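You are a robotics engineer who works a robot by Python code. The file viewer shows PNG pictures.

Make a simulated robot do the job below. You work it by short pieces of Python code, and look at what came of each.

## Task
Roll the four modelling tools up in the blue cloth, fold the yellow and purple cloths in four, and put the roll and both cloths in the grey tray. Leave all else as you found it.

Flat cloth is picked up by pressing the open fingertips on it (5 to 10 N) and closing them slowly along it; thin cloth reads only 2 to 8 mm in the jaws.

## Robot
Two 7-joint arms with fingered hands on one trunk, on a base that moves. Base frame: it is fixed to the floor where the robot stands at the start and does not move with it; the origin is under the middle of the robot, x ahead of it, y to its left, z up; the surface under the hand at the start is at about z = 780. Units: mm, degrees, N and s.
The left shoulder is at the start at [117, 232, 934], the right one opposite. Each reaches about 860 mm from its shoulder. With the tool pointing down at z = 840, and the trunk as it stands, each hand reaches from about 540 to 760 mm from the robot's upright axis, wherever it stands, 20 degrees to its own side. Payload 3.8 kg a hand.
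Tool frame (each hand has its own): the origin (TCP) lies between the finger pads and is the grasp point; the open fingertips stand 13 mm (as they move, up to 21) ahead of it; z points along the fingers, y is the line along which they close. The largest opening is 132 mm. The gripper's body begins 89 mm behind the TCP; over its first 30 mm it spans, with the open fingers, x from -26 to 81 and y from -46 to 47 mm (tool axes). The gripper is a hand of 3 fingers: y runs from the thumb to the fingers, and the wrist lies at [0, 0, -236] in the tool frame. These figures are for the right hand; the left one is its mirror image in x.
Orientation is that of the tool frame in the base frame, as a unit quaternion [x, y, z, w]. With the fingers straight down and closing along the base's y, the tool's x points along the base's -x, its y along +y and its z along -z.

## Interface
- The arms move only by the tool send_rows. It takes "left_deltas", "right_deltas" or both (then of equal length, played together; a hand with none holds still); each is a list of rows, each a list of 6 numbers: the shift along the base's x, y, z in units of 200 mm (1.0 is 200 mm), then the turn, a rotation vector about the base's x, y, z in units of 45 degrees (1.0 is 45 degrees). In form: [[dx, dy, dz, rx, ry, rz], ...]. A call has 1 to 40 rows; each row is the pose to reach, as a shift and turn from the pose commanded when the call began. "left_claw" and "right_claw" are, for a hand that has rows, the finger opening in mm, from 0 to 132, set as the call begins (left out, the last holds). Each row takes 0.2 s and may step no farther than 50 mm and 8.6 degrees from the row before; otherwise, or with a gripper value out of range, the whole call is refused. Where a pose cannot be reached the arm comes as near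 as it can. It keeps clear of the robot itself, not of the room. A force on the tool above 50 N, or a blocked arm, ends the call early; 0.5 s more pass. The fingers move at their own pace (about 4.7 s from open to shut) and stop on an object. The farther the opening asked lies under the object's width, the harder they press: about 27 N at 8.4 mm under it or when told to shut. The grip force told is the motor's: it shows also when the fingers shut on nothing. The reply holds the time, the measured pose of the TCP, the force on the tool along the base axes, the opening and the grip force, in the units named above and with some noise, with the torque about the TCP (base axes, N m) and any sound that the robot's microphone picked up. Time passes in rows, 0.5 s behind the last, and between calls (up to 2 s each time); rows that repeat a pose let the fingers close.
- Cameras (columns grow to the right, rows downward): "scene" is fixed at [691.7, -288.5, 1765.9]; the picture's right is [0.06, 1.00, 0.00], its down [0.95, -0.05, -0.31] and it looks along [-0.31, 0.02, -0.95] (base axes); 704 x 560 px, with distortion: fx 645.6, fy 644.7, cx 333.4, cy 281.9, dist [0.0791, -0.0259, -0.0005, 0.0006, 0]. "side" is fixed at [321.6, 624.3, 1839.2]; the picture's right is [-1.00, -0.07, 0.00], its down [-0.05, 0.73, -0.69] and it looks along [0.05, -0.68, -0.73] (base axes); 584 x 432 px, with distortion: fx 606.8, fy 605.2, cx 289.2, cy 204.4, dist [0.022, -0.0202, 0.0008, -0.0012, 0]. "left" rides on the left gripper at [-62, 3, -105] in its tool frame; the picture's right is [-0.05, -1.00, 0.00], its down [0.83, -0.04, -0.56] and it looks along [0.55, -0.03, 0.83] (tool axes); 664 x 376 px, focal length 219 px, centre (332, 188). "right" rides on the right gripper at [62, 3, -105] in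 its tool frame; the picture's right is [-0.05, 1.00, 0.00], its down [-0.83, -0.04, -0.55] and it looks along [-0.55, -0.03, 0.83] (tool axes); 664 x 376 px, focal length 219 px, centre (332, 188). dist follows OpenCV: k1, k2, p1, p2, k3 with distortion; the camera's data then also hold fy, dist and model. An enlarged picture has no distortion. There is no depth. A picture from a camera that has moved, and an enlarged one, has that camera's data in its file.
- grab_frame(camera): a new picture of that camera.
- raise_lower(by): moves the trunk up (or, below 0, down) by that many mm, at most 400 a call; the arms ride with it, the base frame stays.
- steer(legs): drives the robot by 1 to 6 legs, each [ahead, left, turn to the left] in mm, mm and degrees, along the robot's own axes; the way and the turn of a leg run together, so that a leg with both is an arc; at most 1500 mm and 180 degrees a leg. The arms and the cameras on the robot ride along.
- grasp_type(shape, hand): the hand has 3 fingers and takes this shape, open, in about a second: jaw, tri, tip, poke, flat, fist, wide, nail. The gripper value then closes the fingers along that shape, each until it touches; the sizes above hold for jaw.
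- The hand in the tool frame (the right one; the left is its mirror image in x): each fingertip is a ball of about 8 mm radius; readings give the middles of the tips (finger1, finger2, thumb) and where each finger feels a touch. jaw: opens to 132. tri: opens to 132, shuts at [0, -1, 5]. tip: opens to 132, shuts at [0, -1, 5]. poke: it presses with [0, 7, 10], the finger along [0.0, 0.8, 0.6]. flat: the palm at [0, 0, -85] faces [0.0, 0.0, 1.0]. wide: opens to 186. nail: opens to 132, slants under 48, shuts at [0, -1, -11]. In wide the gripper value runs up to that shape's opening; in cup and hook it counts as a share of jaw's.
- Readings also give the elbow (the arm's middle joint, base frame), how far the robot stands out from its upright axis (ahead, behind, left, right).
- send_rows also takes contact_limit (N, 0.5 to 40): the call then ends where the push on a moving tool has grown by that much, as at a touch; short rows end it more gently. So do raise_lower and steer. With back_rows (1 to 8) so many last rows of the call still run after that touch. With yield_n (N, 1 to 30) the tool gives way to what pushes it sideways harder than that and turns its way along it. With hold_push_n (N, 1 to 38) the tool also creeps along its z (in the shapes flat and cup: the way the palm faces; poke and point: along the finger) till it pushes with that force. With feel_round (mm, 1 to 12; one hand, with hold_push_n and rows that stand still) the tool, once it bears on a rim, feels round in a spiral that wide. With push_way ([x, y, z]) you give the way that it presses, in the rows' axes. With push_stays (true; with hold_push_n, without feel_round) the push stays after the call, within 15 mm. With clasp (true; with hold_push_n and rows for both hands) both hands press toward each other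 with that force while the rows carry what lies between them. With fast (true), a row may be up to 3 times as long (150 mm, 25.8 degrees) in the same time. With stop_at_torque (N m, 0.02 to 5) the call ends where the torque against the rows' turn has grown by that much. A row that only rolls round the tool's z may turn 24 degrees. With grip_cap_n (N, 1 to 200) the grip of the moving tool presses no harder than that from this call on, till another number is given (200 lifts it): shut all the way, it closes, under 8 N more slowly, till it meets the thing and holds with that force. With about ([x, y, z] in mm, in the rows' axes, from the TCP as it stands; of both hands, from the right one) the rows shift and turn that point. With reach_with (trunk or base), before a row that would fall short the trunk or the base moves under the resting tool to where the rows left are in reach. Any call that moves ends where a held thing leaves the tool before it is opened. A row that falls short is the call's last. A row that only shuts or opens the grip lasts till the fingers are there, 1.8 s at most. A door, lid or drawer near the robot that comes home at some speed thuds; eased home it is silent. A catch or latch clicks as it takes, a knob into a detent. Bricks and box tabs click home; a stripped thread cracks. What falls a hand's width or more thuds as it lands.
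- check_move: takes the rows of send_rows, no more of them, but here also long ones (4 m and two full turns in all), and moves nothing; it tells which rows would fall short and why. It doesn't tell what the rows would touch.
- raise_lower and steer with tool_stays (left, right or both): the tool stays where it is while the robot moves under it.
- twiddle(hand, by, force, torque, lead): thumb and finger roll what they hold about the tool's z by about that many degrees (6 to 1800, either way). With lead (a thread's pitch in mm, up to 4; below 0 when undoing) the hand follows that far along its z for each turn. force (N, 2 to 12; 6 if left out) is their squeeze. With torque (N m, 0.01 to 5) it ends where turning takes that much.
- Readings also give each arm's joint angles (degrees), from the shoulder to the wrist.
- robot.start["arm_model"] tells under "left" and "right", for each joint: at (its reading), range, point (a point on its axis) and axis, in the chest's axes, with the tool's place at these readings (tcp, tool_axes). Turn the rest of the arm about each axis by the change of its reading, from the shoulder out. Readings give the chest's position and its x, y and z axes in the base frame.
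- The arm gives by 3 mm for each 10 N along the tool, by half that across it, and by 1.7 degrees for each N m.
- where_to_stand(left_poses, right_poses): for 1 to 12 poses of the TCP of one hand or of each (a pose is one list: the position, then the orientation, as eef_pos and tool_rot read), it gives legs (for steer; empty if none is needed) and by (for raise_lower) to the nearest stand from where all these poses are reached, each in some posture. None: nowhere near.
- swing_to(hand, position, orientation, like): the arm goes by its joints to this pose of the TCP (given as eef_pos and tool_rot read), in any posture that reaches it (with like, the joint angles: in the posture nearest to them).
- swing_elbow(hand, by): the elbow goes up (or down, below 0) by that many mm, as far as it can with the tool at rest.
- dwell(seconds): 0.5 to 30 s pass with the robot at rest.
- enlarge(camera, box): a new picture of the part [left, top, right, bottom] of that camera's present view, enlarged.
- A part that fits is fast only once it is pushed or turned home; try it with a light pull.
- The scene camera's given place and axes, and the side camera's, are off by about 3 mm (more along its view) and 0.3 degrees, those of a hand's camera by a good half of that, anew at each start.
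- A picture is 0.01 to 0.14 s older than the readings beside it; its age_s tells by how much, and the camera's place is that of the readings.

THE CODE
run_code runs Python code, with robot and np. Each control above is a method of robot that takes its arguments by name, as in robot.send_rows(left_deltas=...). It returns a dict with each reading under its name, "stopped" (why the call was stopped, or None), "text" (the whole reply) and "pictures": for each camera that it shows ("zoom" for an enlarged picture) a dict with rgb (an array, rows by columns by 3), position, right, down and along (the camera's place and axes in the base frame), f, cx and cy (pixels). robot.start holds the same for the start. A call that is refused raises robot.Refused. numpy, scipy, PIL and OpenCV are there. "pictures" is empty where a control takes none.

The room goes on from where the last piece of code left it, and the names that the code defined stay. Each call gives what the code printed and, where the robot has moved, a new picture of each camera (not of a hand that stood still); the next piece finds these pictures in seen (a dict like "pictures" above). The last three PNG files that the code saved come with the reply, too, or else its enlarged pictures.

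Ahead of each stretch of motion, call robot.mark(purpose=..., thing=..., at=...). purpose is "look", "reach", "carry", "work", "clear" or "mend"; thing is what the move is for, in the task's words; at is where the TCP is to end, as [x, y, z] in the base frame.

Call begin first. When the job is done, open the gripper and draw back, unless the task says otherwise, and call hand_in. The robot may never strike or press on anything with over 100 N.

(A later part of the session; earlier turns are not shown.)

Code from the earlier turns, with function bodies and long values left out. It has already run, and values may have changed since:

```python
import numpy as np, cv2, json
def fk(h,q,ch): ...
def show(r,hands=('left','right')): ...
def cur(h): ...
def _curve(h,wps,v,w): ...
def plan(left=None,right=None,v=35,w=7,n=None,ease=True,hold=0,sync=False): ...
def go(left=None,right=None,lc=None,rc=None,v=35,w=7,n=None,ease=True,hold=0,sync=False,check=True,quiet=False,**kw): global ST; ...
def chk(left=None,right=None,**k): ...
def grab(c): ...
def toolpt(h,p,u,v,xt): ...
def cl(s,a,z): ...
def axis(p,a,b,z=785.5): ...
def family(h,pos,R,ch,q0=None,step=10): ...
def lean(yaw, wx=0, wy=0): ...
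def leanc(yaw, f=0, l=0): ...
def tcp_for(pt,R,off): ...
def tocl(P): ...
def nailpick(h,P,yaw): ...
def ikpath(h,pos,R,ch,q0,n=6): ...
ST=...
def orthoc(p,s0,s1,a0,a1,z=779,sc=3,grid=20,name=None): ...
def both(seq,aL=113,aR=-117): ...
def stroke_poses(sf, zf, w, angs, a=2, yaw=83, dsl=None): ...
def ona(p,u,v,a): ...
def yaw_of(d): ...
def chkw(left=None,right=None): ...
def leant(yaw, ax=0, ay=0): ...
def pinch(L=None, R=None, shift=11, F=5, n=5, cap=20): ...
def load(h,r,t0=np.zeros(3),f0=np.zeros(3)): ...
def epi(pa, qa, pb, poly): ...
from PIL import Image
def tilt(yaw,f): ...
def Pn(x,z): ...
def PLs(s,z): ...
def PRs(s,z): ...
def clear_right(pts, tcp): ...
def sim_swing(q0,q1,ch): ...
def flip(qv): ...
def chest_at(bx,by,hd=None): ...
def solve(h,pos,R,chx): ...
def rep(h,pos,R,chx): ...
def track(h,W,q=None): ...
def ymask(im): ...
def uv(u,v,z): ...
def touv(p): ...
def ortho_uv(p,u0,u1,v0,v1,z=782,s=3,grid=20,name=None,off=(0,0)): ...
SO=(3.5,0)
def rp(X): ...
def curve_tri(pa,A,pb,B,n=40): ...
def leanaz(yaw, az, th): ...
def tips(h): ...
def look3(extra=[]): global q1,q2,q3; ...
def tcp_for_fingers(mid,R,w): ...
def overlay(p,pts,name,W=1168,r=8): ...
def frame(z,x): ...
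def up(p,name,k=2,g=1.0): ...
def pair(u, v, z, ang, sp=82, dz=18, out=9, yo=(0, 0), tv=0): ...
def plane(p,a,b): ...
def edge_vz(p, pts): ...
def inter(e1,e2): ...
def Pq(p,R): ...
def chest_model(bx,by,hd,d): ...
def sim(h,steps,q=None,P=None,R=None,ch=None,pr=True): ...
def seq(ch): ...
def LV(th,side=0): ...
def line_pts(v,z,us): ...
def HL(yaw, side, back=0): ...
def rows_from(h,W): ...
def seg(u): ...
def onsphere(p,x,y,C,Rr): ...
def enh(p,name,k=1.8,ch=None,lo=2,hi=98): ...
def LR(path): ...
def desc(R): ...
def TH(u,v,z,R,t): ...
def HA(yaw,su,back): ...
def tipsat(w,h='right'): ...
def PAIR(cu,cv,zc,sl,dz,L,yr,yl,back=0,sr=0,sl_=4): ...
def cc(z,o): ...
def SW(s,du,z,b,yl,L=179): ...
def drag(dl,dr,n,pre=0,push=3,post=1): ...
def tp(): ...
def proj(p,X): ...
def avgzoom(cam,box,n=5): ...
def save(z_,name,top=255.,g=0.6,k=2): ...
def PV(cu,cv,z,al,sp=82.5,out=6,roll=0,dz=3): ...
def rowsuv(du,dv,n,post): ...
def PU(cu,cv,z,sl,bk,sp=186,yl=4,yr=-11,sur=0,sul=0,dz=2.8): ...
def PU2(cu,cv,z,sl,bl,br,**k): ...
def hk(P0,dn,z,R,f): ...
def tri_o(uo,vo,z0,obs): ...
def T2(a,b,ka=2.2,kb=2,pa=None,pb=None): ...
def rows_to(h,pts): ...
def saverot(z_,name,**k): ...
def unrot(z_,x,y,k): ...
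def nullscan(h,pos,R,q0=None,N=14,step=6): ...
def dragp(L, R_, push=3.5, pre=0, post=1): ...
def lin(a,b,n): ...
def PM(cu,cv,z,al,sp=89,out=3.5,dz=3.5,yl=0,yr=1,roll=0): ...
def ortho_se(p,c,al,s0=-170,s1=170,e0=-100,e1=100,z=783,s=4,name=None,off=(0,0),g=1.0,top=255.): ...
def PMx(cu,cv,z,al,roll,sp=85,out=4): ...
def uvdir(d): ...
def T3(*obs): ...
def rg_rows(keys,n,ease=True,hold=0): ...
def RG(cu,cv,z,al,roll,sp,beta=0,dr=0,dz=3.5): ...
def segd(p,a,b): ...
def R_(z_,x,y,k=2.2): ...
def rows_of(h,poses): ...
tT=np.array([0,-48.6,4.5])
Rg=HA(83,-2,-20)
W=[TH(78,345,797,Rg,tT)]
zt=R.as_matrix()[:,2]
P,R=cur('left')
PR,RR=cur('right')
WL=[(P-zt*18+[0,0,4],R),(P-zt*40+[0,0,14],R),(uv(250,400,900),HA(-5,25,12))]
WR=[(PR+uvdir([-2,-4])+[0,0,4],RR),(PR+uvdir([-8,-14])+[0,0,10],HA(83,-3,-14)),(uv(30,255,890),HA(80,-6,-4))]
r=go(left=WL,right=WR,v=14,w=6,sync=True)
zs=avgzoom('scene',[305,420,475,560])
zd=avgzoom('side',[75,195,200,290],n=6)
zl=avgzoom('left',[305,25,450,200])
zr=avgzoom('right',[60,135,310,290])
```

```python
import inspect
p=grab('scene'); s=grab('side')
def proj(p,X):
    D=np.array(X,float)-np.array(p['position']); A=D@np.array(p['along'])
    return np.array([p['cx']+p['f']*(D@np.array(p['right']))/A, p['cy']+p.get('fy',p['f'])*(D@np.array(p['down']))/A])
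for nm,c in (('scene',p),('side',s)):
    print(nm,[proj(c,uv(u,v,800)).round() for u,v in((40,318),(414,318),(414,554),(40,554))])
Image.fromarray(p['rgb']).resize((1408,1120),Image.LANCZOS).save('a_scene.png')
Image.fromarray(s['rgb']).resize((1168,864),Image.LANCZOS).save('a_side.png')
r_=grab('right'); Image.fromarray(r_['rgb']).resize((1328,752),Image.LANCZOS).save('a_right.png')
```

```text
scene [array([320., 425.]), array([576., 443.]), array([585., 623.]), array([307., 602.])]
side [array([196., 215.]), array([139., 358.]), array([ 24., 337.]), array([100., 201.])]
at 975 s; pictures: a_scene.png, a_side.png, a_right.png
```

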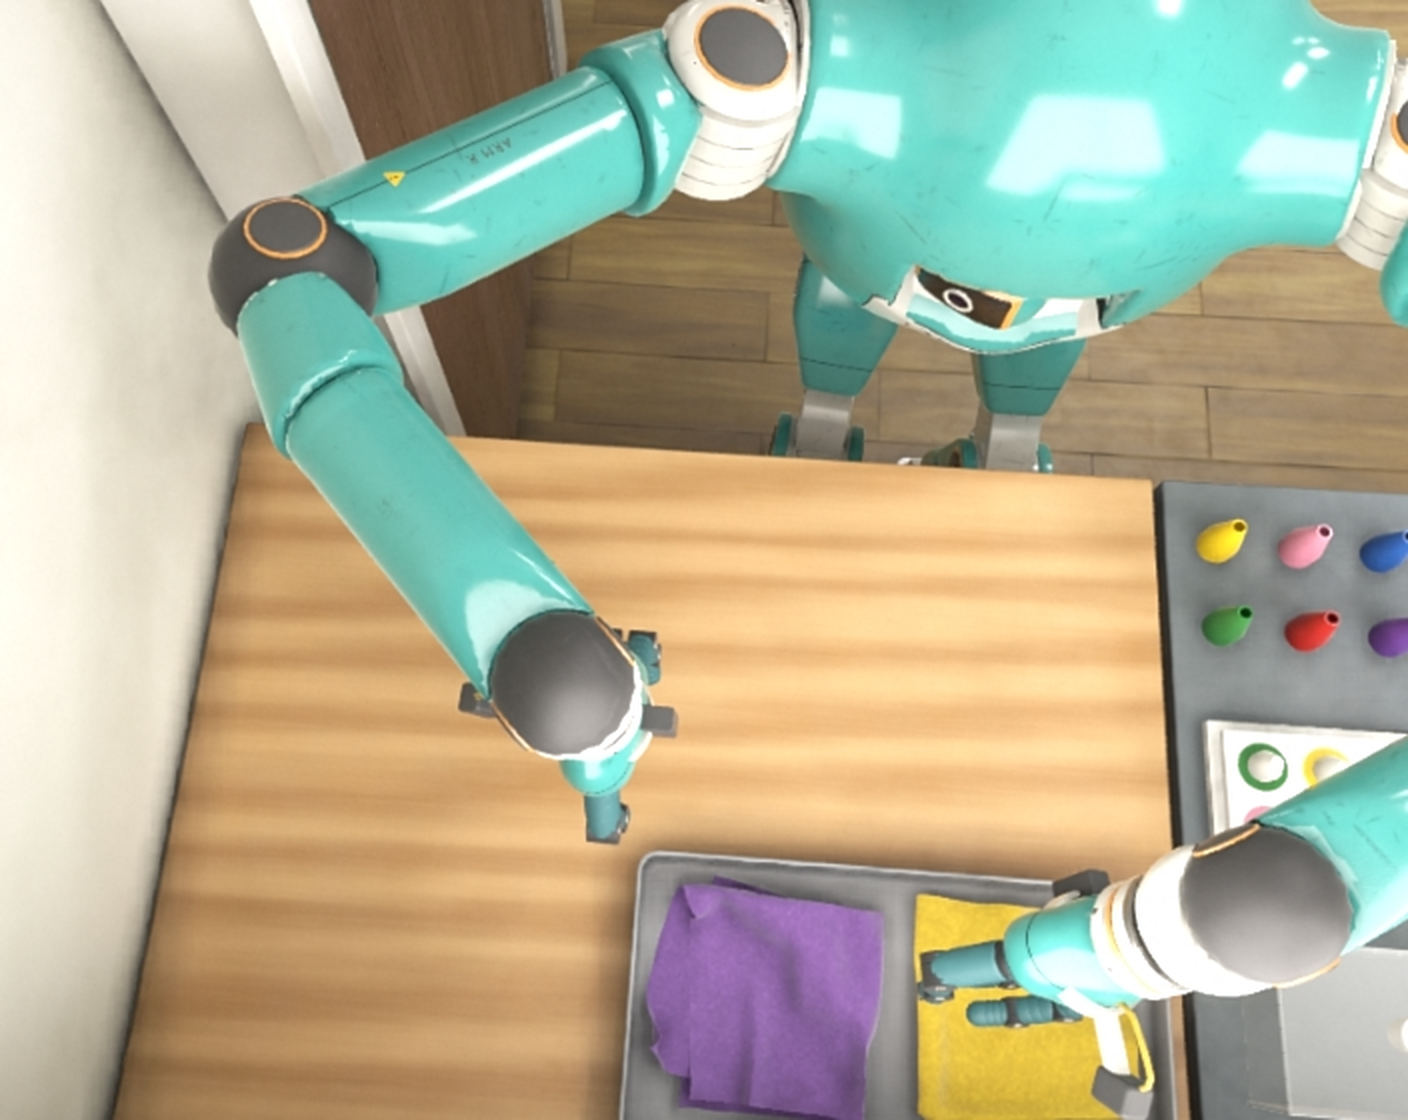

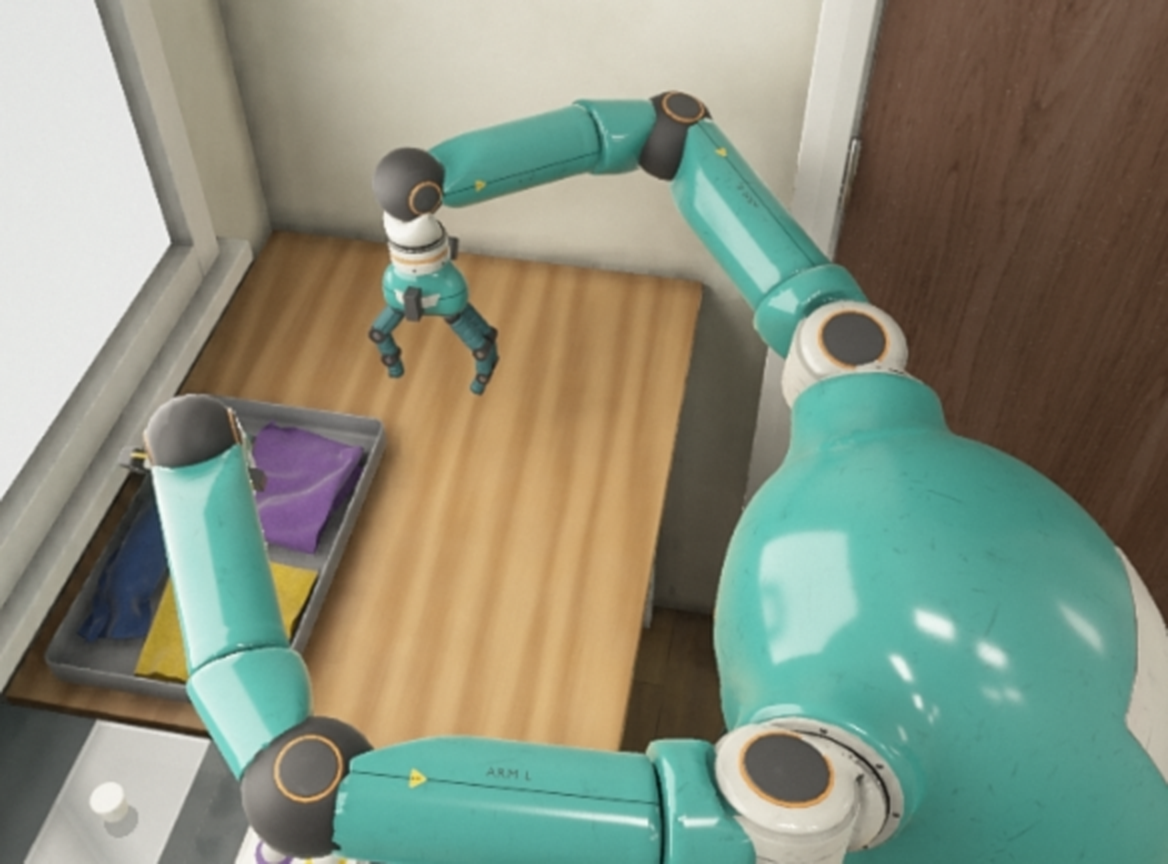

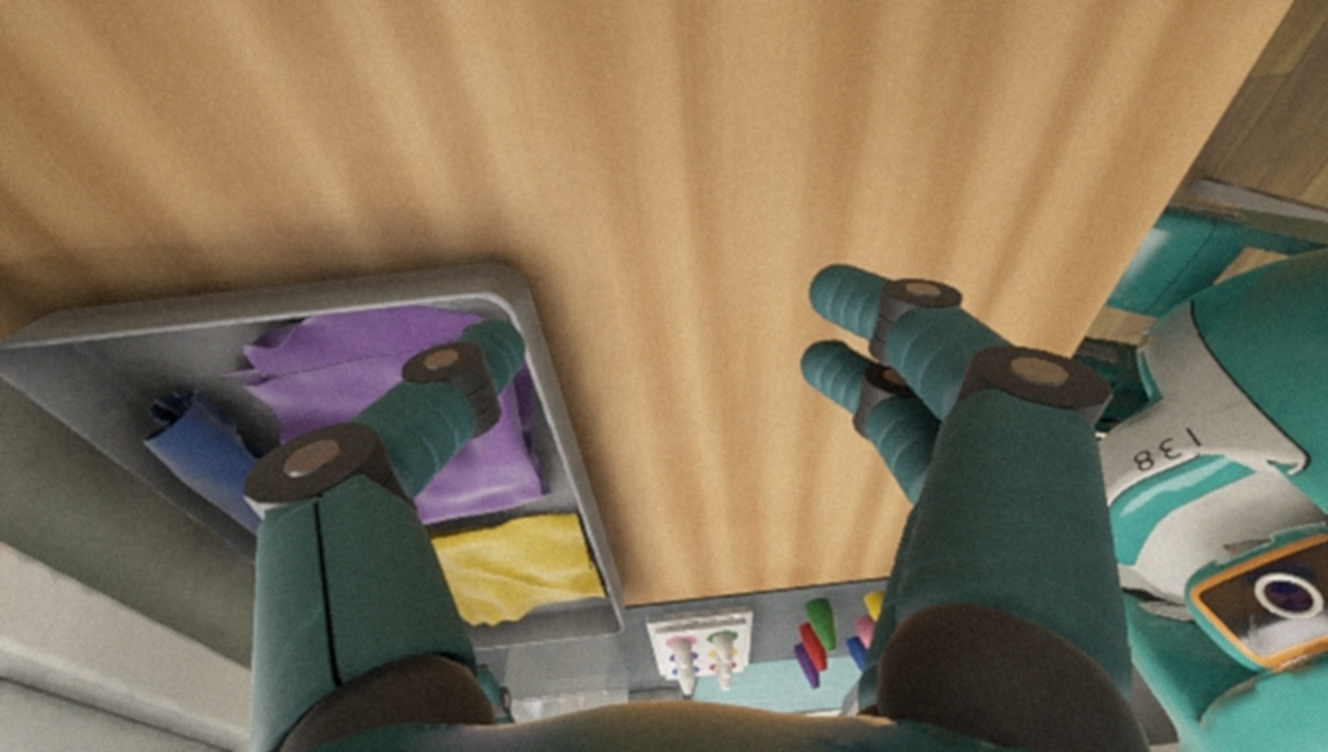

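```python
l_=grab('left'); Image.fromarray(l_['rgb']).resize((1328,752),Image.LANCZOS).save('b_left.png')
z1=avgzoom('scene',[310,420,470,560],n=4); save(z1,'b_scene.png',g=0.9,k=1.6)
z2=avgzoom('side',[100,195,200,290],n=4); save(z2,'b_side.png',g=0.8,k=1.8)
print(z1['rgb'].shape,z2['rgb'].shape)
```

```text
(563, 704, 3) (436, 584, 3)
at 975 s; pictures: b_left.png, b_scene.png, b_side.png
```

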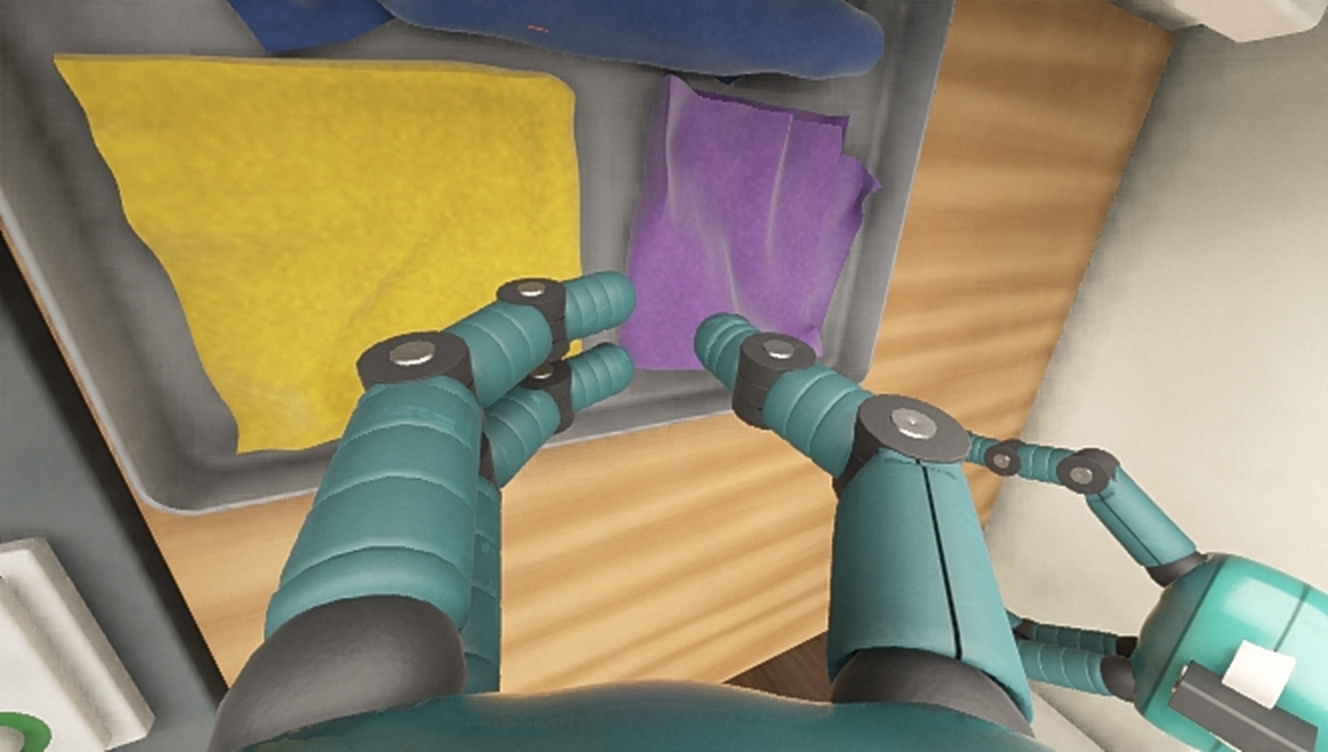

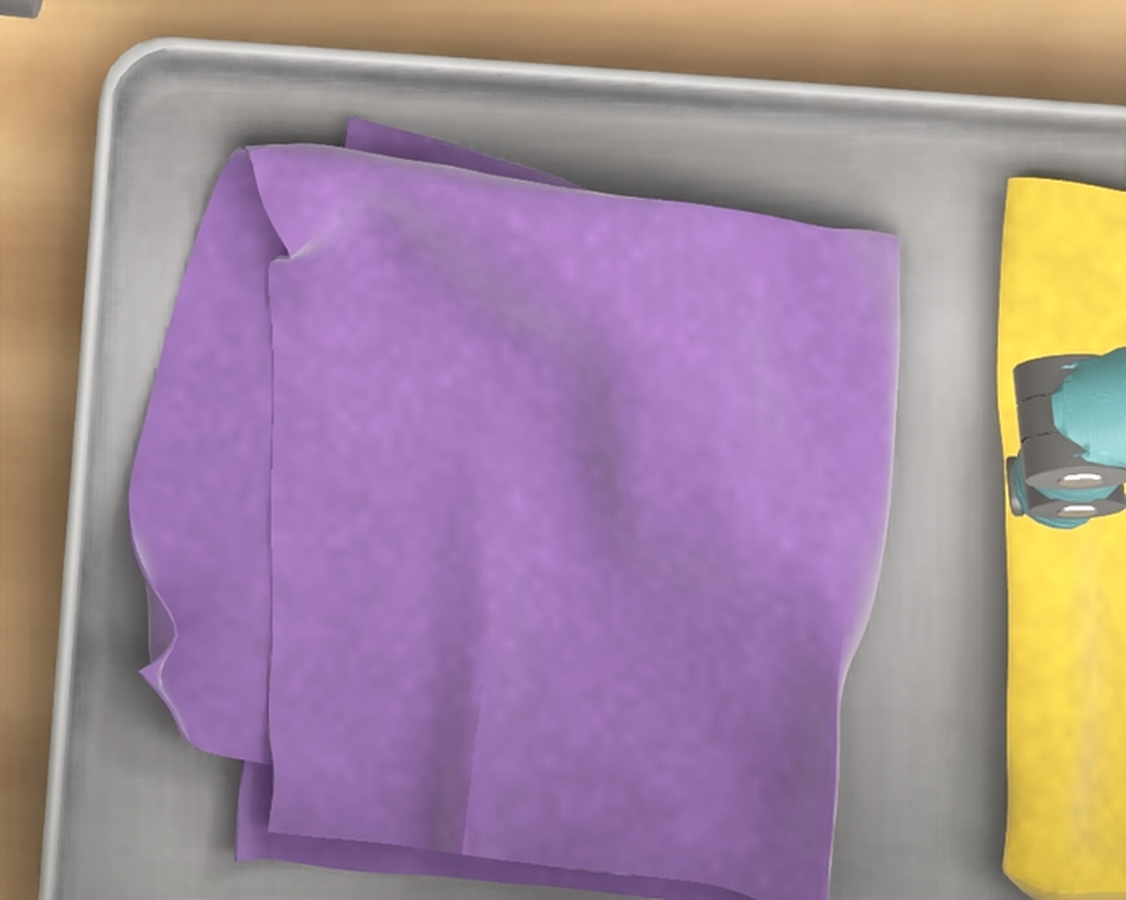

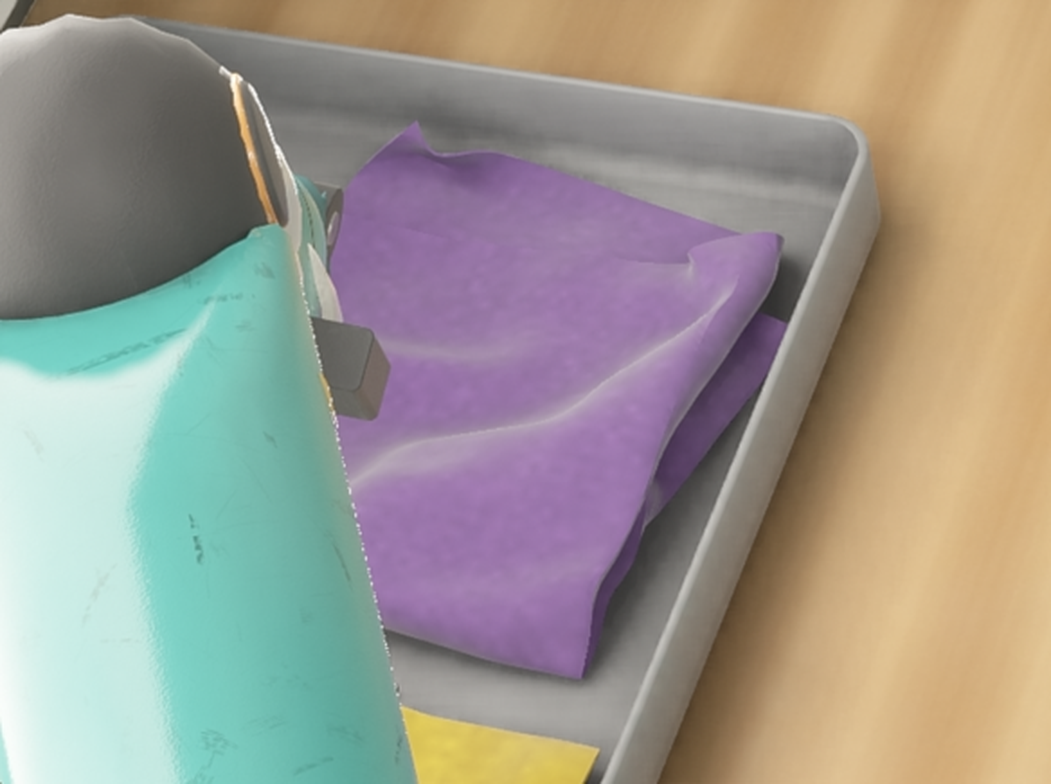

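```python
z3=avgzoom('left',[290,10,460,150],n=5); save(z3,'c_left1.png',g=0.8,k=1.7)
z4=avgzoom('left',[100,0,460,70],n=5); save(z4,'c_left2.png',g=0.6,k=2)
print(touv(np.array(l_['position'])), l_['position'])
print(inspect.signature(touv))
```

```text
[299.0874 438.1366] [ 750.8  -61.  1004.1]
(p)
at 975 s; pictures: c_left1.png, c_left2.png
```

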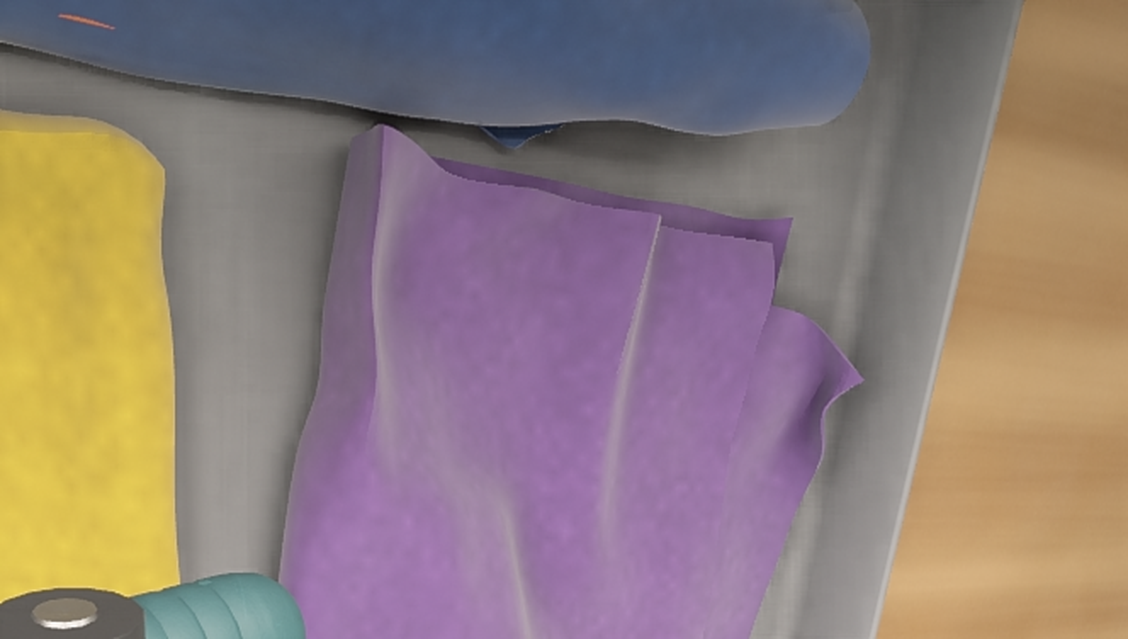

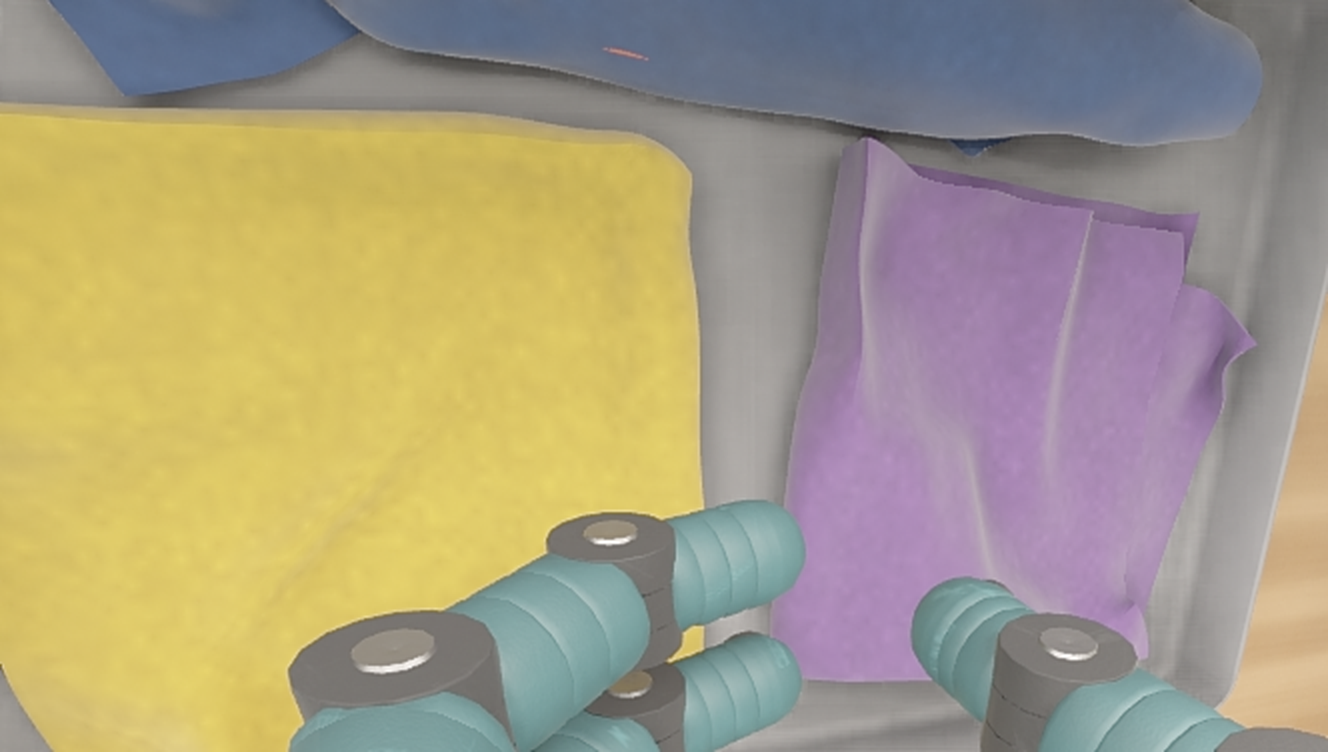

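```python
def ray_(p,x,y):
    d=np.array(p['along'])+np.array(p['right'])*(x-p['cx'])/p['f']+np.array(p['down'])*(y-p['cy'])/p.get('fy',p['f'])
    return np.array(p['position'],float),d/np.linalg.norm(d)
def tri_(rs):
    A=np.zeros((3,3));b=np.zeros(3)
    for o,d in rs:
        M=np.eye(3)-np.outer(d,d);A+=M;b+=M@o
    X=np.linalg.solve(A,b)
    return np.r_[touv(X),X[2]].round(1),[round(float(np.linalg.norm(np.cross(X-o,d))),1) for o,d in rs]
def onz_(r,z):
    o,d=r; X=o+d*(z-o[2])/d[2]; return touv(X).round(1)
print('scene cam uv',touv(np.array(z1['position'])))
print('T_R',tri_([ray_(z1,140/1.6,672/1.6),ray_(z2,415/1.8,122/1.8),ray_(z3,863/1.7,380/1.7)]))
print('B_R',tri_([ray_(z1,270/1.6,832/1.6),ray_(z3,773/1.7,242/1.7)]))
print('T_L',tri_([ray_(z1,236/1.6,860/1.6),ray_(z3,792/1.7,218/1.7)]))
print('ridge end',tri_([ray_(z1,463/1.6,853/1.6),ray_(z3,659/1.7,214/1.7)]))
print('foldcorner',tri_([ray_(z1,245/1.6,148/1.6),ray_(z2,778/1.8,236/1.8)]))
print('crease near',tri_([ray_(z1,899/1.6,237/1.6),ray_(z2,583/1.8,678/1.8)]))
for z in (790,795,800,805,810,815):
    print(z,'peak left',onz_(ray_(z3,383/1.7,125/1.7),z),'scene edge',onz_(ray_(z1,828/1.6,895/1.6),z))
print('rim',[onz_(ray_(z1,x/1.6,y/1.6),810) for x,y in((62,650),(55,750),(48,850))], 'floor edge',[onz_(ray_(z1,x/1.6,y/1.6),782) for x,y in((95,650),(88,750))])
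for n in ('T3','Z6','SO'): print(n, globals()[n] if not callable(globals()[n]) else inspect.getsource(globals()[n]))
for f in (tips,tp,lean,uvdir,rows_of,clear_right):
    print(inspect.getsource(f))
```

```text
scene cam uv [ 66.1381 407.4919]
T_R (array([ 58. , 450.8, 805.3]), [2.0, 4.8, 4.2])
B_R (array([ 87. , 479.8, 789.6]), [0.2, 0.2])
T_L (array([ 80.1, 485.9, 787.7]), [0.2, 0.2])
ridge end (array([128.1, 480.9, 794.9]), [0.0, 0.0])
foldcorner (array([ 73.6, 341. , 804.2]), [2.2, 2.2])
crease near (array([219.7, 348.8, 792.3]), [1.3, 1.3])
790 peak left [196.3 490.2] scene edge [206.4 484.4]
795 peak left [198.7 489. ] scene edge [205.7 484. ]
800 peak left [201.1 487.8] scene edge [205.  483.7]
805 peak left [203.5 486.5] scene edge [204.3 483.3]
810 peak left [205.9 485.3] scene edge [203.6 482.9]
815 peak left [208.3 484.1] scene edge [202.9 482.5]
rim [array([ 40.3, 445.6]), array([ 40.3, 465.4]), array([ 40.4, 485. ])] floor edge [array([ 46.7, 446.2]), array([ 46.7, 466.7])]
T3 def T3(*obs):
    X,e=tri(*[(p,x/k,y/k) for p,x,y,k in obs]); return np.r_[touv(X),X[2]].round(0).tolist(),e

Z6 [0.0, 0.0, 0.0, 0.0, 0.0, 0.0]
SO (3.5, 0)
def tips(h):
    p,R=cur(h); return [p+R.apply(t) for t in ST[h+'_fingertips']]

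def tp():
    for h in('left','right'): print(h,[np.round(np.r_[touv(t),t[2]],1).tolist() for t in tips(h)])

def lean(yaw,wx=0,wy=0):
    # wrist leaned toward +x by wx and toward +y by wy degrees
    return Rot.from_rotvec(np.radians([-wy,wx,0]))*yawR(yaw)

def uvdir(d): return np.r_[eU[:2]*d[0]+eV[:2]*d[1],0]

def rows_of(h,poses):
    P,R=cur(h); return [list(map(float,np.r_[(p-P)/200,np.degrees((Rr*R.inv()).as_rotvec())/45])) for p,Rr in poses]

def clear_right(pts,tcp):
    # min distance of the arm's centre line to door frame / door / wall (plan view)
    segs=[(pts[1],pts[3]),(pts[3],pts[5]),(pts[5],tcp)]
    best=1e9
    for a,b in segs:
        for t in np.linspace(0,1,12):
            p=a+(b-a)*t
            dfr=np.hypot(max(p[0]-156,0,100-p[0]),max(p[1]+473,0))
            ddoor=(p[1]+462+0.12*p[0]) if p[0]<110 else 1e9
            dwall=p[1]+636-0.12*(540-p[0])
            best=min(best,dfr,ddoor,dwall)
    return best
at 975 s; pictures: none, as the robot has not moved
```

```python
tp(); print(ST['left_fingertips'],ST['right_fingertips'],ST['left_gripper_width'],ST['right_gripper_width'])
print(ST['left_wrist_force'],ST['right_wrist_force'])
try:
    import IPython
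except Exception as e: print('no ipy')
import linecache
ks=[k for k in linecache.cache.keys() if not k.startswith('/')]
print(len(ks),ks[-5:])
```

```text
left [[263.9, 412.5, 891.0], [261.9, 388.8, 887.2], [232.1, 400.1, 903.9]]
right [[20.4, 206.9, 887.3], [44.4, 207.2, 889.9], [28.5, 303.2, 881.9]]
[[-12.1, 16.9, 5.2], [12.0, 16.3, 4.6], [0.0, -17.6, 4.4]] [[12.1, 46.9, 5.1], [-12.0, 47.9, 5.1], [-0.5, -49.1, 4.6]] 17.6 79.6
[-0.3, 0.0, -0.4] [-0.7, 0.2, -0.2]
no ipy
510 ['code505', 'code506', 'code507', 'code508', 'code509']
at 975 s; pictures: none, as the robot has not moved
```

```python
ks=sorted([k for k in linecache.cache.keys() if k.startswith('code')],key=lambda k:int(k[4:]))
hy=[k for k in ks[:-3] if any("yellow" in l for l in linecache.cache[k][2])]
print(hy[-14:])
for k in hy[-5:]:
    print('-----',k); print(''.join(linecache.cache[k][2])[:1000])
tF=np.array([0,16.6+14,4.9])
for yaw,su,back in ((-5,25,12),(0,28,12),(0,32,14),(0,30,18)):
    Rl=HA(yaw,su,back)
    Wl=[TH(232,458,830,Rl,tF),TH(222,460,798,Rl,tF),TH(193,460,793,Rl,tF)]
    print(yaw,su,back); chkw(left=Wl)
    P=Wl[-1][0]
    print([np.round(np.r_[touv(P+Rl.apply(t)),(P+Rl.apply(t))[2]],1).tolist() for t in ([-12,30.6,5],[12,30.6,5],[0,-31.6,4.4])])
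```

```text
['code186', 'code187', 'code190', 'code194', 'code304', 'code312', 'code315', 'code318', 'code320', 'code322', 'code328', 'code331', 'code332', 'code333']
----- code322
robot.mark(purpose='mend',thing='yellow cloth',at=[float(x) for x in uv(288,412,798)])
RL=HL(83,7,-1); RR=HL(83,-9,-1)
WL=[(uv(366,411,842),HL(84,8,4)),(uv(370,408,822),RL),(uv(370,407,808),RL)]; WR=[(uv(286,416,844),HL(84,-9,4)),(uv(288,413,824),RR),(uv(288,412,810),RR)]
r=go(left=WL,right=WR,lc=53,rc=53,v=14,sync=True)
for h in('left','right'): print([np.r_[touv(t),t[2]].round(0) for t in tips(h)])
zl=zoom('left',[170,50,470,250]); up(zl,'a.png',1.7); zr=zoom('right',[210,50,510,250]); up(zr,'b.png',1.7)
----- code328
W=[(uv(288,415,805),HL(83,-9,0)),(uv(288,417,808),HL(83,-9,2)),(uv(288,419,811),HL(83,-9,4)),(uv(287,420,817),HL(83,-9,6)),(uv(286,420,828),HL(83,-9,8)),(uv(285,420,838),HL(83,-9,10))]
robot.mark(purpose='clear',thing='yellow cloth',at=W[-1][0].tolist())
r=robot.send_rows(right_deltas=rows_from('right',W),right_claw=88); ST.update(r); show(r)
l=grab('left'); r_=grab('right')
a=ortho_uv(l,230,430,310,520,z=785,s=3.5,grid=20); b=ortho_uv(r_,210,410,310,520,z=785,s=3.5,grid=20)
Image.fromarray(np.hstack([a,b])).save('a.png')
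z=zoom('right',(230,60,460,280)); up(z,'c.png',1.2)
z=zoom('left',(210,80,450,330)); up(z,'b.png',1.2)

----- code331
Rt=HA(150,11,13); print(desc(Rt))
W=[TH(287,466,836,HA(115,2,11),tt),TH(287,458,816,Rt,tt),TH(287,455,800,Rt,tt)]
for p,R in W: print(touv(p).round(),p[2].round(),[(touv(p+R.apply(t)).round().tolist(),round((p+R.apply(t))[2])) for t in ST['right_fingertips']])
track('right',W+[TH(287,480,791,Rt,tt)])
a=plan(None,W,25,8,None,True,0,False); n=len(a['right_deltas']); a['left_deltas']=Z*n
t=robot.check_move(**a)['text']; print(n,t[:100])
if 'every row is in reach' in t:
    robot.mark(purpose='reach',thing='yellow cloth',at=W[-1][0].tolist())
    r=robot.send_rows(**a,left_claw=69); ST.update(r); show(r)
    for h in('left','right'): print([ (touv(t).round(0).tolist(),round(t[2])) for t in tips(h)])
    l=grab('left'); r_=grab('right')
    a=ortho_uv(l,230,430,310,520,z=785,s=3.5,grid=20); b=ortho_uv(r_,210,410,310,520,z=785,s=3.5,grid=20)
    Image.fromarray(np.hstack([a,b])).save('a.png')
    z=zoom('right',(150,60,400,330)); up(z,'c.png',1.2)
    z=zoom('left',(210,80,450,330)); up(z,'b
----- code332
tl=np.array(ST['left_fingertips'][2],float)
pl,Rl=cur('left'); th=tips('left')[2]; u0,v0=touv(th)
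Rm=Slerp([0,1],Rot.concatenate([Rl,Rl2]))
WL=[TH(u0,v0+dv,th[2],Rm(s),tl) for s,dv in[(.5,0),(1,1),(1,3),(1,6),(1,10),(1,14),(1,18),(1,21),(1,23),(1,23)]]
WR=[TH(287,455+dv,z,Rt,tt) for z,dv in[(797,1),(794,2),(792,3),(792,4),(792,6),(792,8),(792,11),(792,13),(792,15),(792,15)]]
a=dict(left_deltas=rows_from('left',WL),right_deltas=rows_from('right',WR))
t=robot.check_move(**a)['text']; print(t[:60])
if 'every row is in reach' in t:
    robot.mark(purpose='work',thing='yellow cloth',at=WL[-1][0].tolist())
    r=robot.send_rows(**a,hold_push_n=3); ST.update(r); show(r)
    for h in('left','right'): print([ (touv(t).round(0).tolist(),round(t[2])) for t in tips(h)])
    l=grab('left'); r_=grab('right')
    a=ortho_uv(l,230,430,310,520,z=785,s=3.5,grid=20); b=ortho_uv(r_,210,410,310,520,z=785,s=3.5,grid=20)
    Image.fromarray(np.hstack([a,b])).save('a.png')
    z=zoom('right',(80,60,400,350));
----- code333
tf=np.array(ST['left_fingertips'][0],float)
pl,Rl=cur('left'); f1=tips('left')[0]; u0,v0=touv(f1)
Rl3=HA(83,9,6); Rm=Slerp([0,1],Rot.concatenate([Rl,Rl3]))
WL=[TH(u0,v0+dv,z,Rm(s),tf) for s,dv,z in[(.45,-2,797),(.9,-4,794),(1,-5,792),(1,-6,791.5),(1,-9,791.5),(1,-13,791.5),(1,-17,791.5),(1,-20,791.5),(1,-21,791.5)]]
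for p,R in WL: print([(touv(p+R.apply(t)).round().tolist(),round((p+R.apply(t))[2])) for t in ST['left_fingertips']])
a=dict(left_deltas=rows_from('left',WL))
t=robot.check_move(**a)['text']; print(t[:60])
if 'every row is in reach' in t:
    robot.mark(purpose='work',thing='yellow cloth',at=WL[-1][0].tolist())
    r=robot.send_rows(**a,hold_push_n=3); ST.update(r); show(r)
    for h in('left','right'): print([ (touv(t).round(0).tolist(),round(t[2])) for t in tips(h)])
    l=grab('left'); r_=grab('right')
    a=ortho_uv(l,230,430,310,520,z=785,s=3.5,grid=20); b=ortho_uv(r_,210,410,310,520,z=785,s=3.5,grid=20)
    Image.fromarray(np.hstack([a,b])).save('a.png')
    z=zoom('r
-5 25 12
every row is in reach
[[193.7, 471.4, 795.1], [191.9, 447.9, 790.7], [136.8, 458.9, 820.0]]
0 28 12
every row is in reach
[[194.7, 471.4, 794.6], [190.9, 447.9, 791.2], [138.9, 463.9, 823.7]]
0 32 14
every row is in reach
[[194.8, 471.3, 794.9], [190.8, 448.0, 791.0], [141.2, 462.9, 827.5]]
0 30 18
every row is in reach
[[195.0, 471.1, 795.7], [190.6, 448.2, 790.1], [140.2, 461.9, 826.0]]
at 975 s; pictures: scene, side
```

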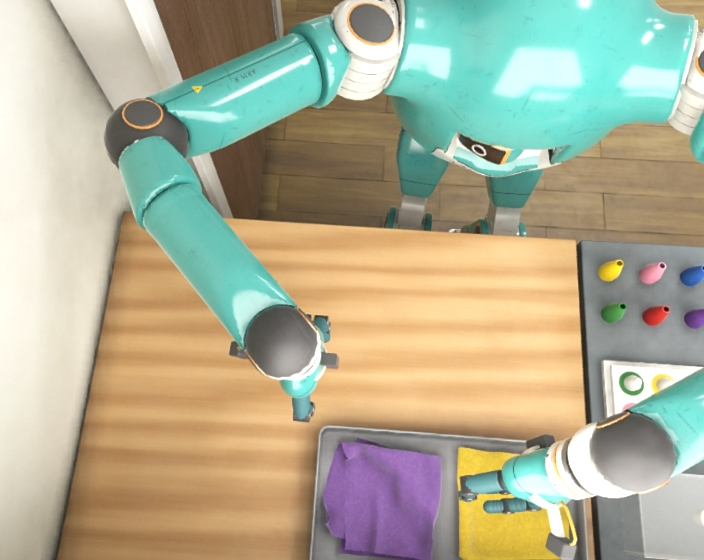

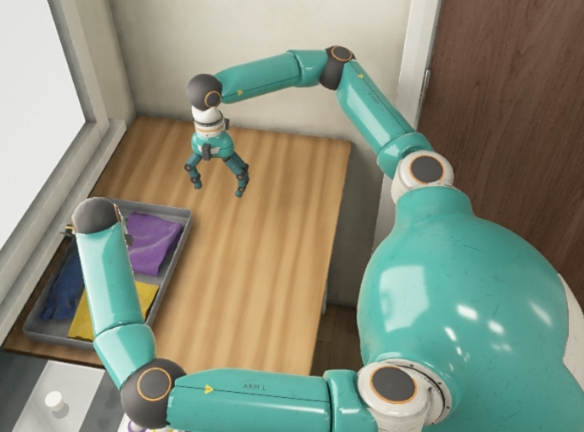

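```python
print('right cam',touv(np.array(r_['position'])),r_['position'],'tcp',touv(cur('right')[0]))
print('left cam',touv(np.array(l_['position'])),'tcp',touv(cur('left')[0]))
for z in (790,797,805): print(z,[onz_(ray_(z3,x/1.7,y/1.7),z).tolist() for x,y in((830,120),(700,133),(600,122),(400,115))])
zz=avgzoom('scene',[215,285,360,435],n=3); save(zz,'a.png',g=0.8,k=1.4)
zq=avgzoom('side',[165,65,270,205],n=3); save(zq,'b.png',g=0.8,k=1.6)
zl_=avgzoom('scene',[440,415,640,560],n=3); save(zl_,'c.png',g=0.8,k=1.6)
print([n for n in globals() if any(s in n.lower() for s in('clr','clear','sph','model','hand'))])
```

```text
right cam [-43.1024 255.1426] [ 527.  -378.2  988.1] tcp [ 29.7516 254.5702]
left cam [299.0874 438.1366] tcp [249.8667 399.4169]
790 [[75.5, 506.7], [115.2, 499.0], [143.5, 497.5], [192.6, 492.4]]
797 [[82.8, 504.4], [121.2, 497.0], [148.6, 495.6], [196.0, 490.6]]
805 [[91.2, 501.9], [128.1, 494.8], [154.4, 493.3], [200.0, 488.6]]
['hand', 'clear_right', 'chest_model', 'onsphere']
at 975 s; pictures: a.png, b.png, c.png
```

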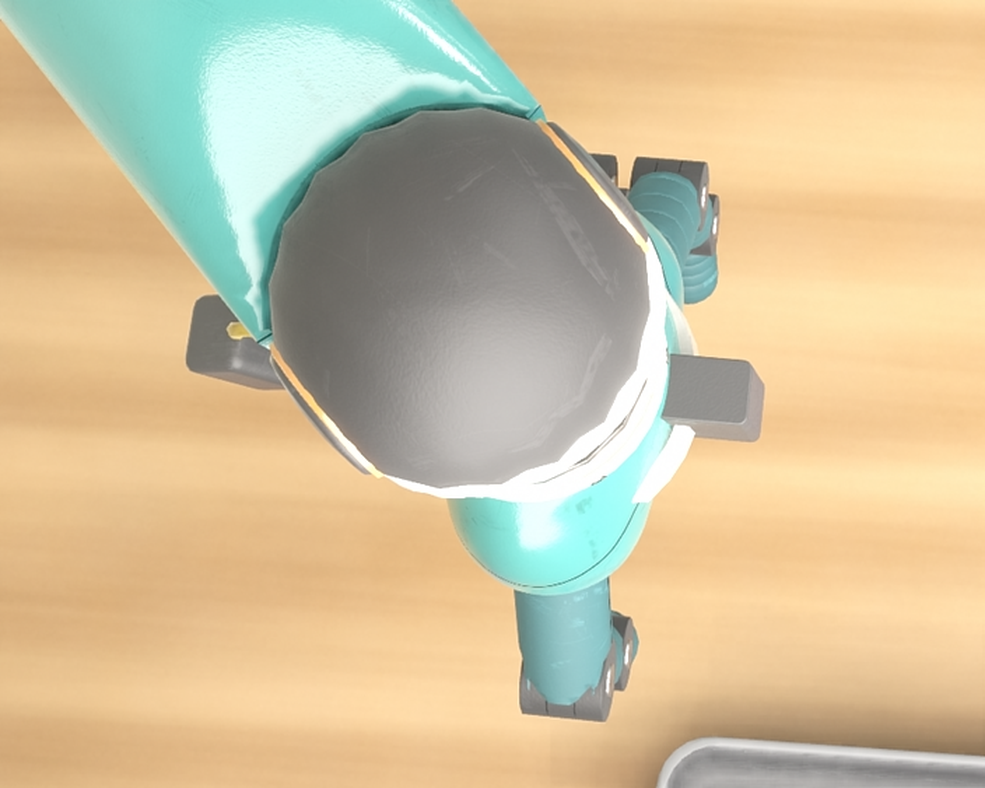

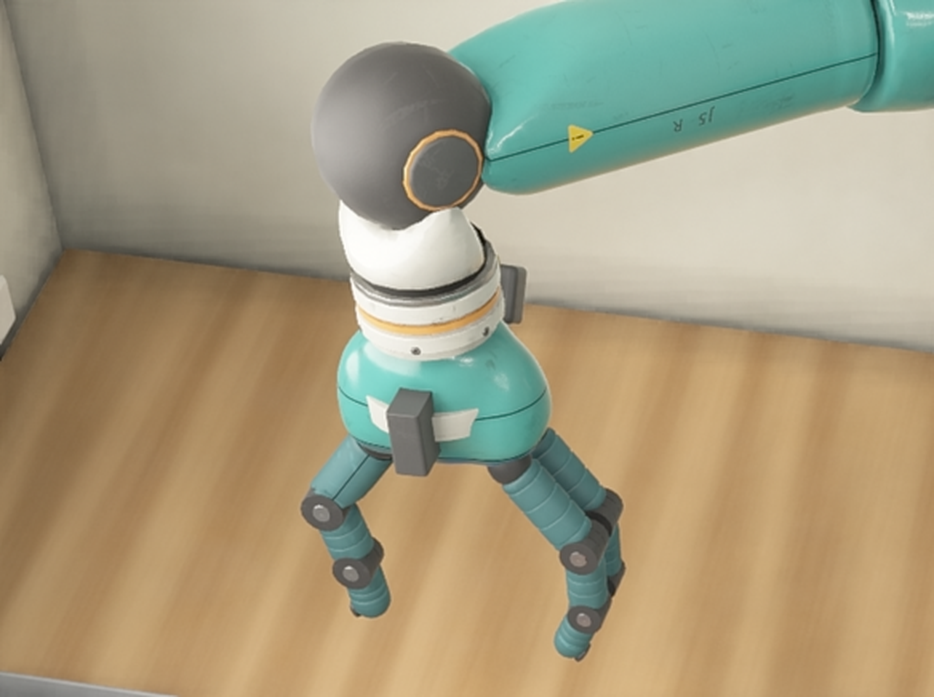

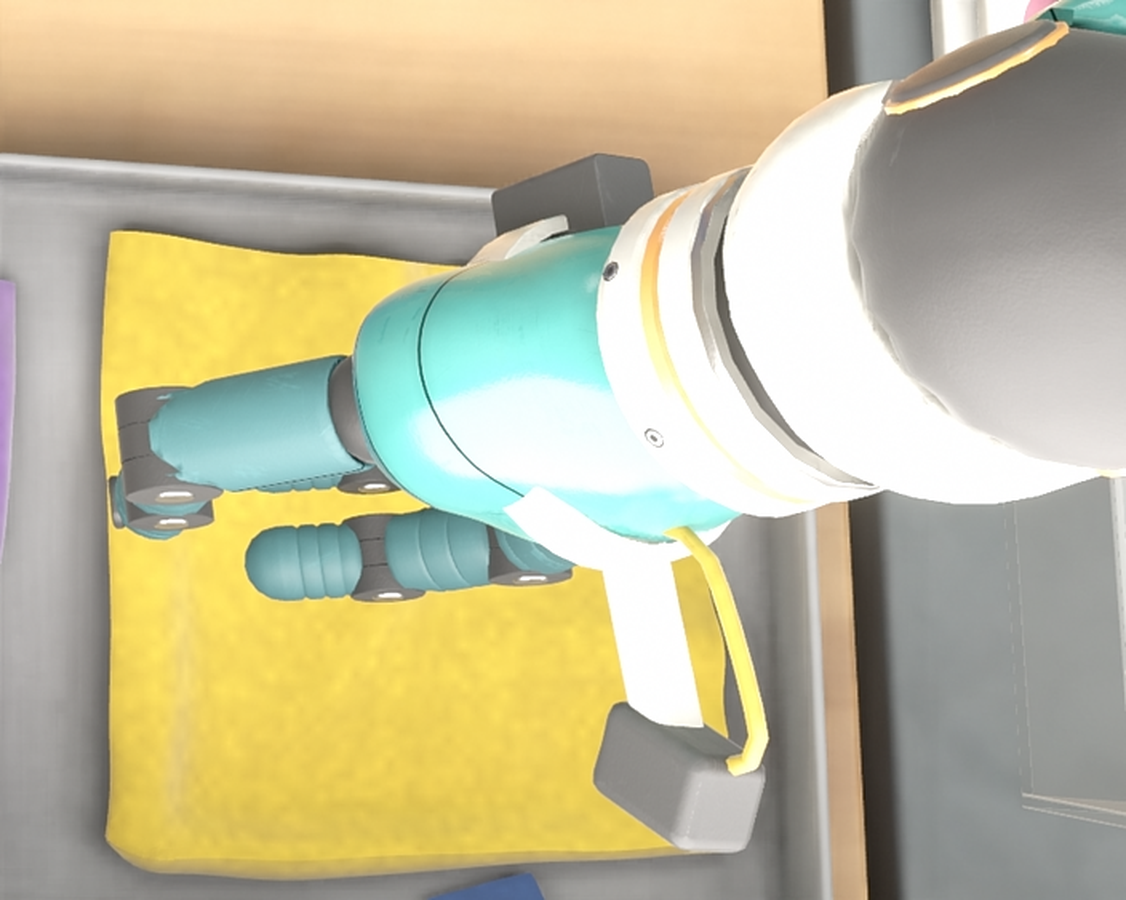

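```python
Rl=HA(3,32,8); tF=np.array([0,23.0,4.9])
Rr=HA(83,-4,18); tR=np.array([0,15.0,4.9])
WL=[TH(240,440,850,HA(0,29,10),tF),TH(226,459,812,Rl,tF),TH(218,461,800,Rl,tF),TH(204,461,798,Rl,tF)]
WR=[TH(75,350,880,HA(82,-5,8),tR),TH(108,438,845,Rr,tR),TH(112,451,820,Rr,tR),TH(112,453,808,Rr,tR)]
for h,W,ts in(('left',WL,([-12,23,5],[12,23,5],[0,-24,4.4])),('right',WR,([12,15,5],[-12,15,5],[0,-16,4.4]))):
    P,R=W[-1]; print(h,[np.round(np.r_[touv(P+R.apply(t)),(P+R.apply(t))[2]],1).tolist() for t in ts])
P,R=WL[-1]; c=P+R.apply([-81,0,-105]); print('left cam outer',touv(c).round(),c[2].round())
P,R=WR[-1]; c=P+R.apply([81,0,-105]); print('right cam outer',touv(c).round(),c[2].round())
track('right',WR); track('left',WL)
ok=chkw(left=WL,right=WR)
```

```text
left [[206.0, 472.4, 798.4], [201.6, 448.9, 797.5], [165.2, 466.9, 823.9]]
right [[100.0, 452.8, 807.1], [123.9, 452.5, 808.7], [111.6, 482.0, 818.0]]
left cam outer [258. 529.] 906.0
right cam outer [ 23. 434.] 911.0
r [ 649. -275.  887.] err 0.0 [126, 65, -77, 81, -80, 87, 42] elb [ 353. -433. 1082.] clr 163
r [ 739. -253.  854.] err 0.0 [124, 53, -79, 67, -89, 76, 38] elb [ 394. -385. 1060.] clr 198
r [ 753. -250.  829.] err 0.1 [122, 50, -80, 63, -90, 74, 37] elb [ 403. -374. 1047.] clr 205
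r [ 755. -251.  817.] err 0.0 [121, 50, -80, 62, -90, 73, 36] elb [ 404. -373. 1041.] clr 206
l [ 744. -138.  866.] err 0.0 [120, 37, -65, 56, -83, 71, -35] elb [ 531.  208. 1023.] 
l [ 763. -153.  829.] err 0.0 [118, 30, -64, 42, -80, 69, -42] elb [ 526.  174. 1002.] 
l [ 764. -161.  817.] err 0.1 [118, 28, -64, 39, -80, 68, -44] elb [523. 163. 997.] 
l [ 762. -175.  815.] err 0.1 [119, 25, -64, 35, -80, 68, -45] elb [518. 146. 998.] 
every row is in reach
at 975 s; pictures: scene, side
```

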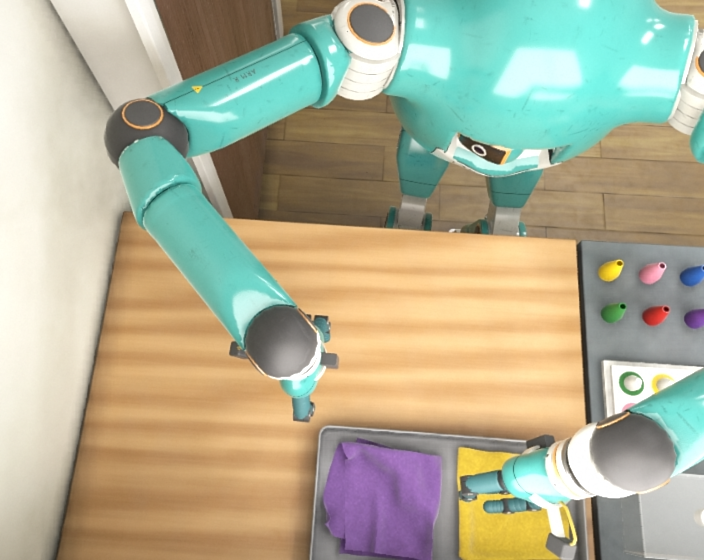

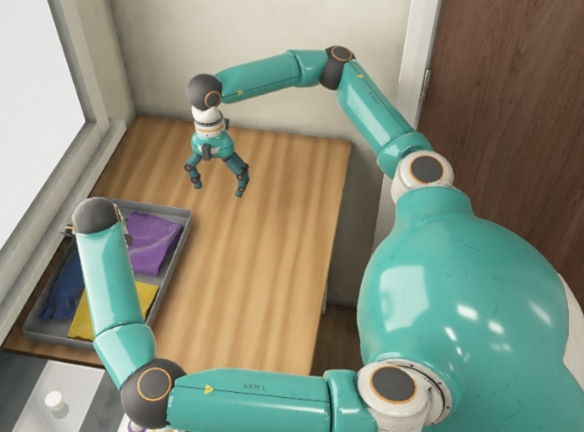

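```python
robot.mark(purpose='reach',thing='purple cloth',at=[float(x) for x in WR[-1][0]])
r=go(left=WL,right=WR,lc=30,rc=14,v=12,w=6,sync=True); tp()
zl=avgzoom('left',[230,30,470,260],n=4); save(zl,'a.png',k=2.2,g=0.7)
zr=avgzoom('right',[200,20,480,260],n=4); saverot(zr,'b.png',k=2.2,g=0.6)
```

```text
t 979.9 stopped None
left pos [762.2, -174.6, 813.8] z [ 0.07 -0.54 -0.84] y [-0.03  0.84 -0.55] w 31.3 gf 0.0 F [-0.4, 0.1, -0.5] elb [518.1, 147.1, 997.0] q [118, 25, -64, 35, -80, 68, -45]
right pos [755.0, -250.3, 817.2] z [ 0.32  0.03 -0.95] y [-0.94  0.13 -0.31] w 13.7 gf 0.1 F [-0.8, 0.4, -0.1] elb [404.0, -373.3, 1039.9] q [121, 50, -80, 62, -91, 72, 37]
  >> ["left joints allow a turn about the tool's z of: [120.0, -220.0]", "right joints allow a turn about the tool's z of: [130.0, -200.0]", 'stops so far: 2']
left [[206.5, 473.3, 797.8], [202.3, 449.7, 796.7], [165.5, 467.1, 823.8]]
right [[100.3, 452.9, 807.8], [124.3, 453.0, 808.7], [110.8, 481.8, 818.7]]
at 980 s; pictures: scene, right, left, side, a.png, b.png
```

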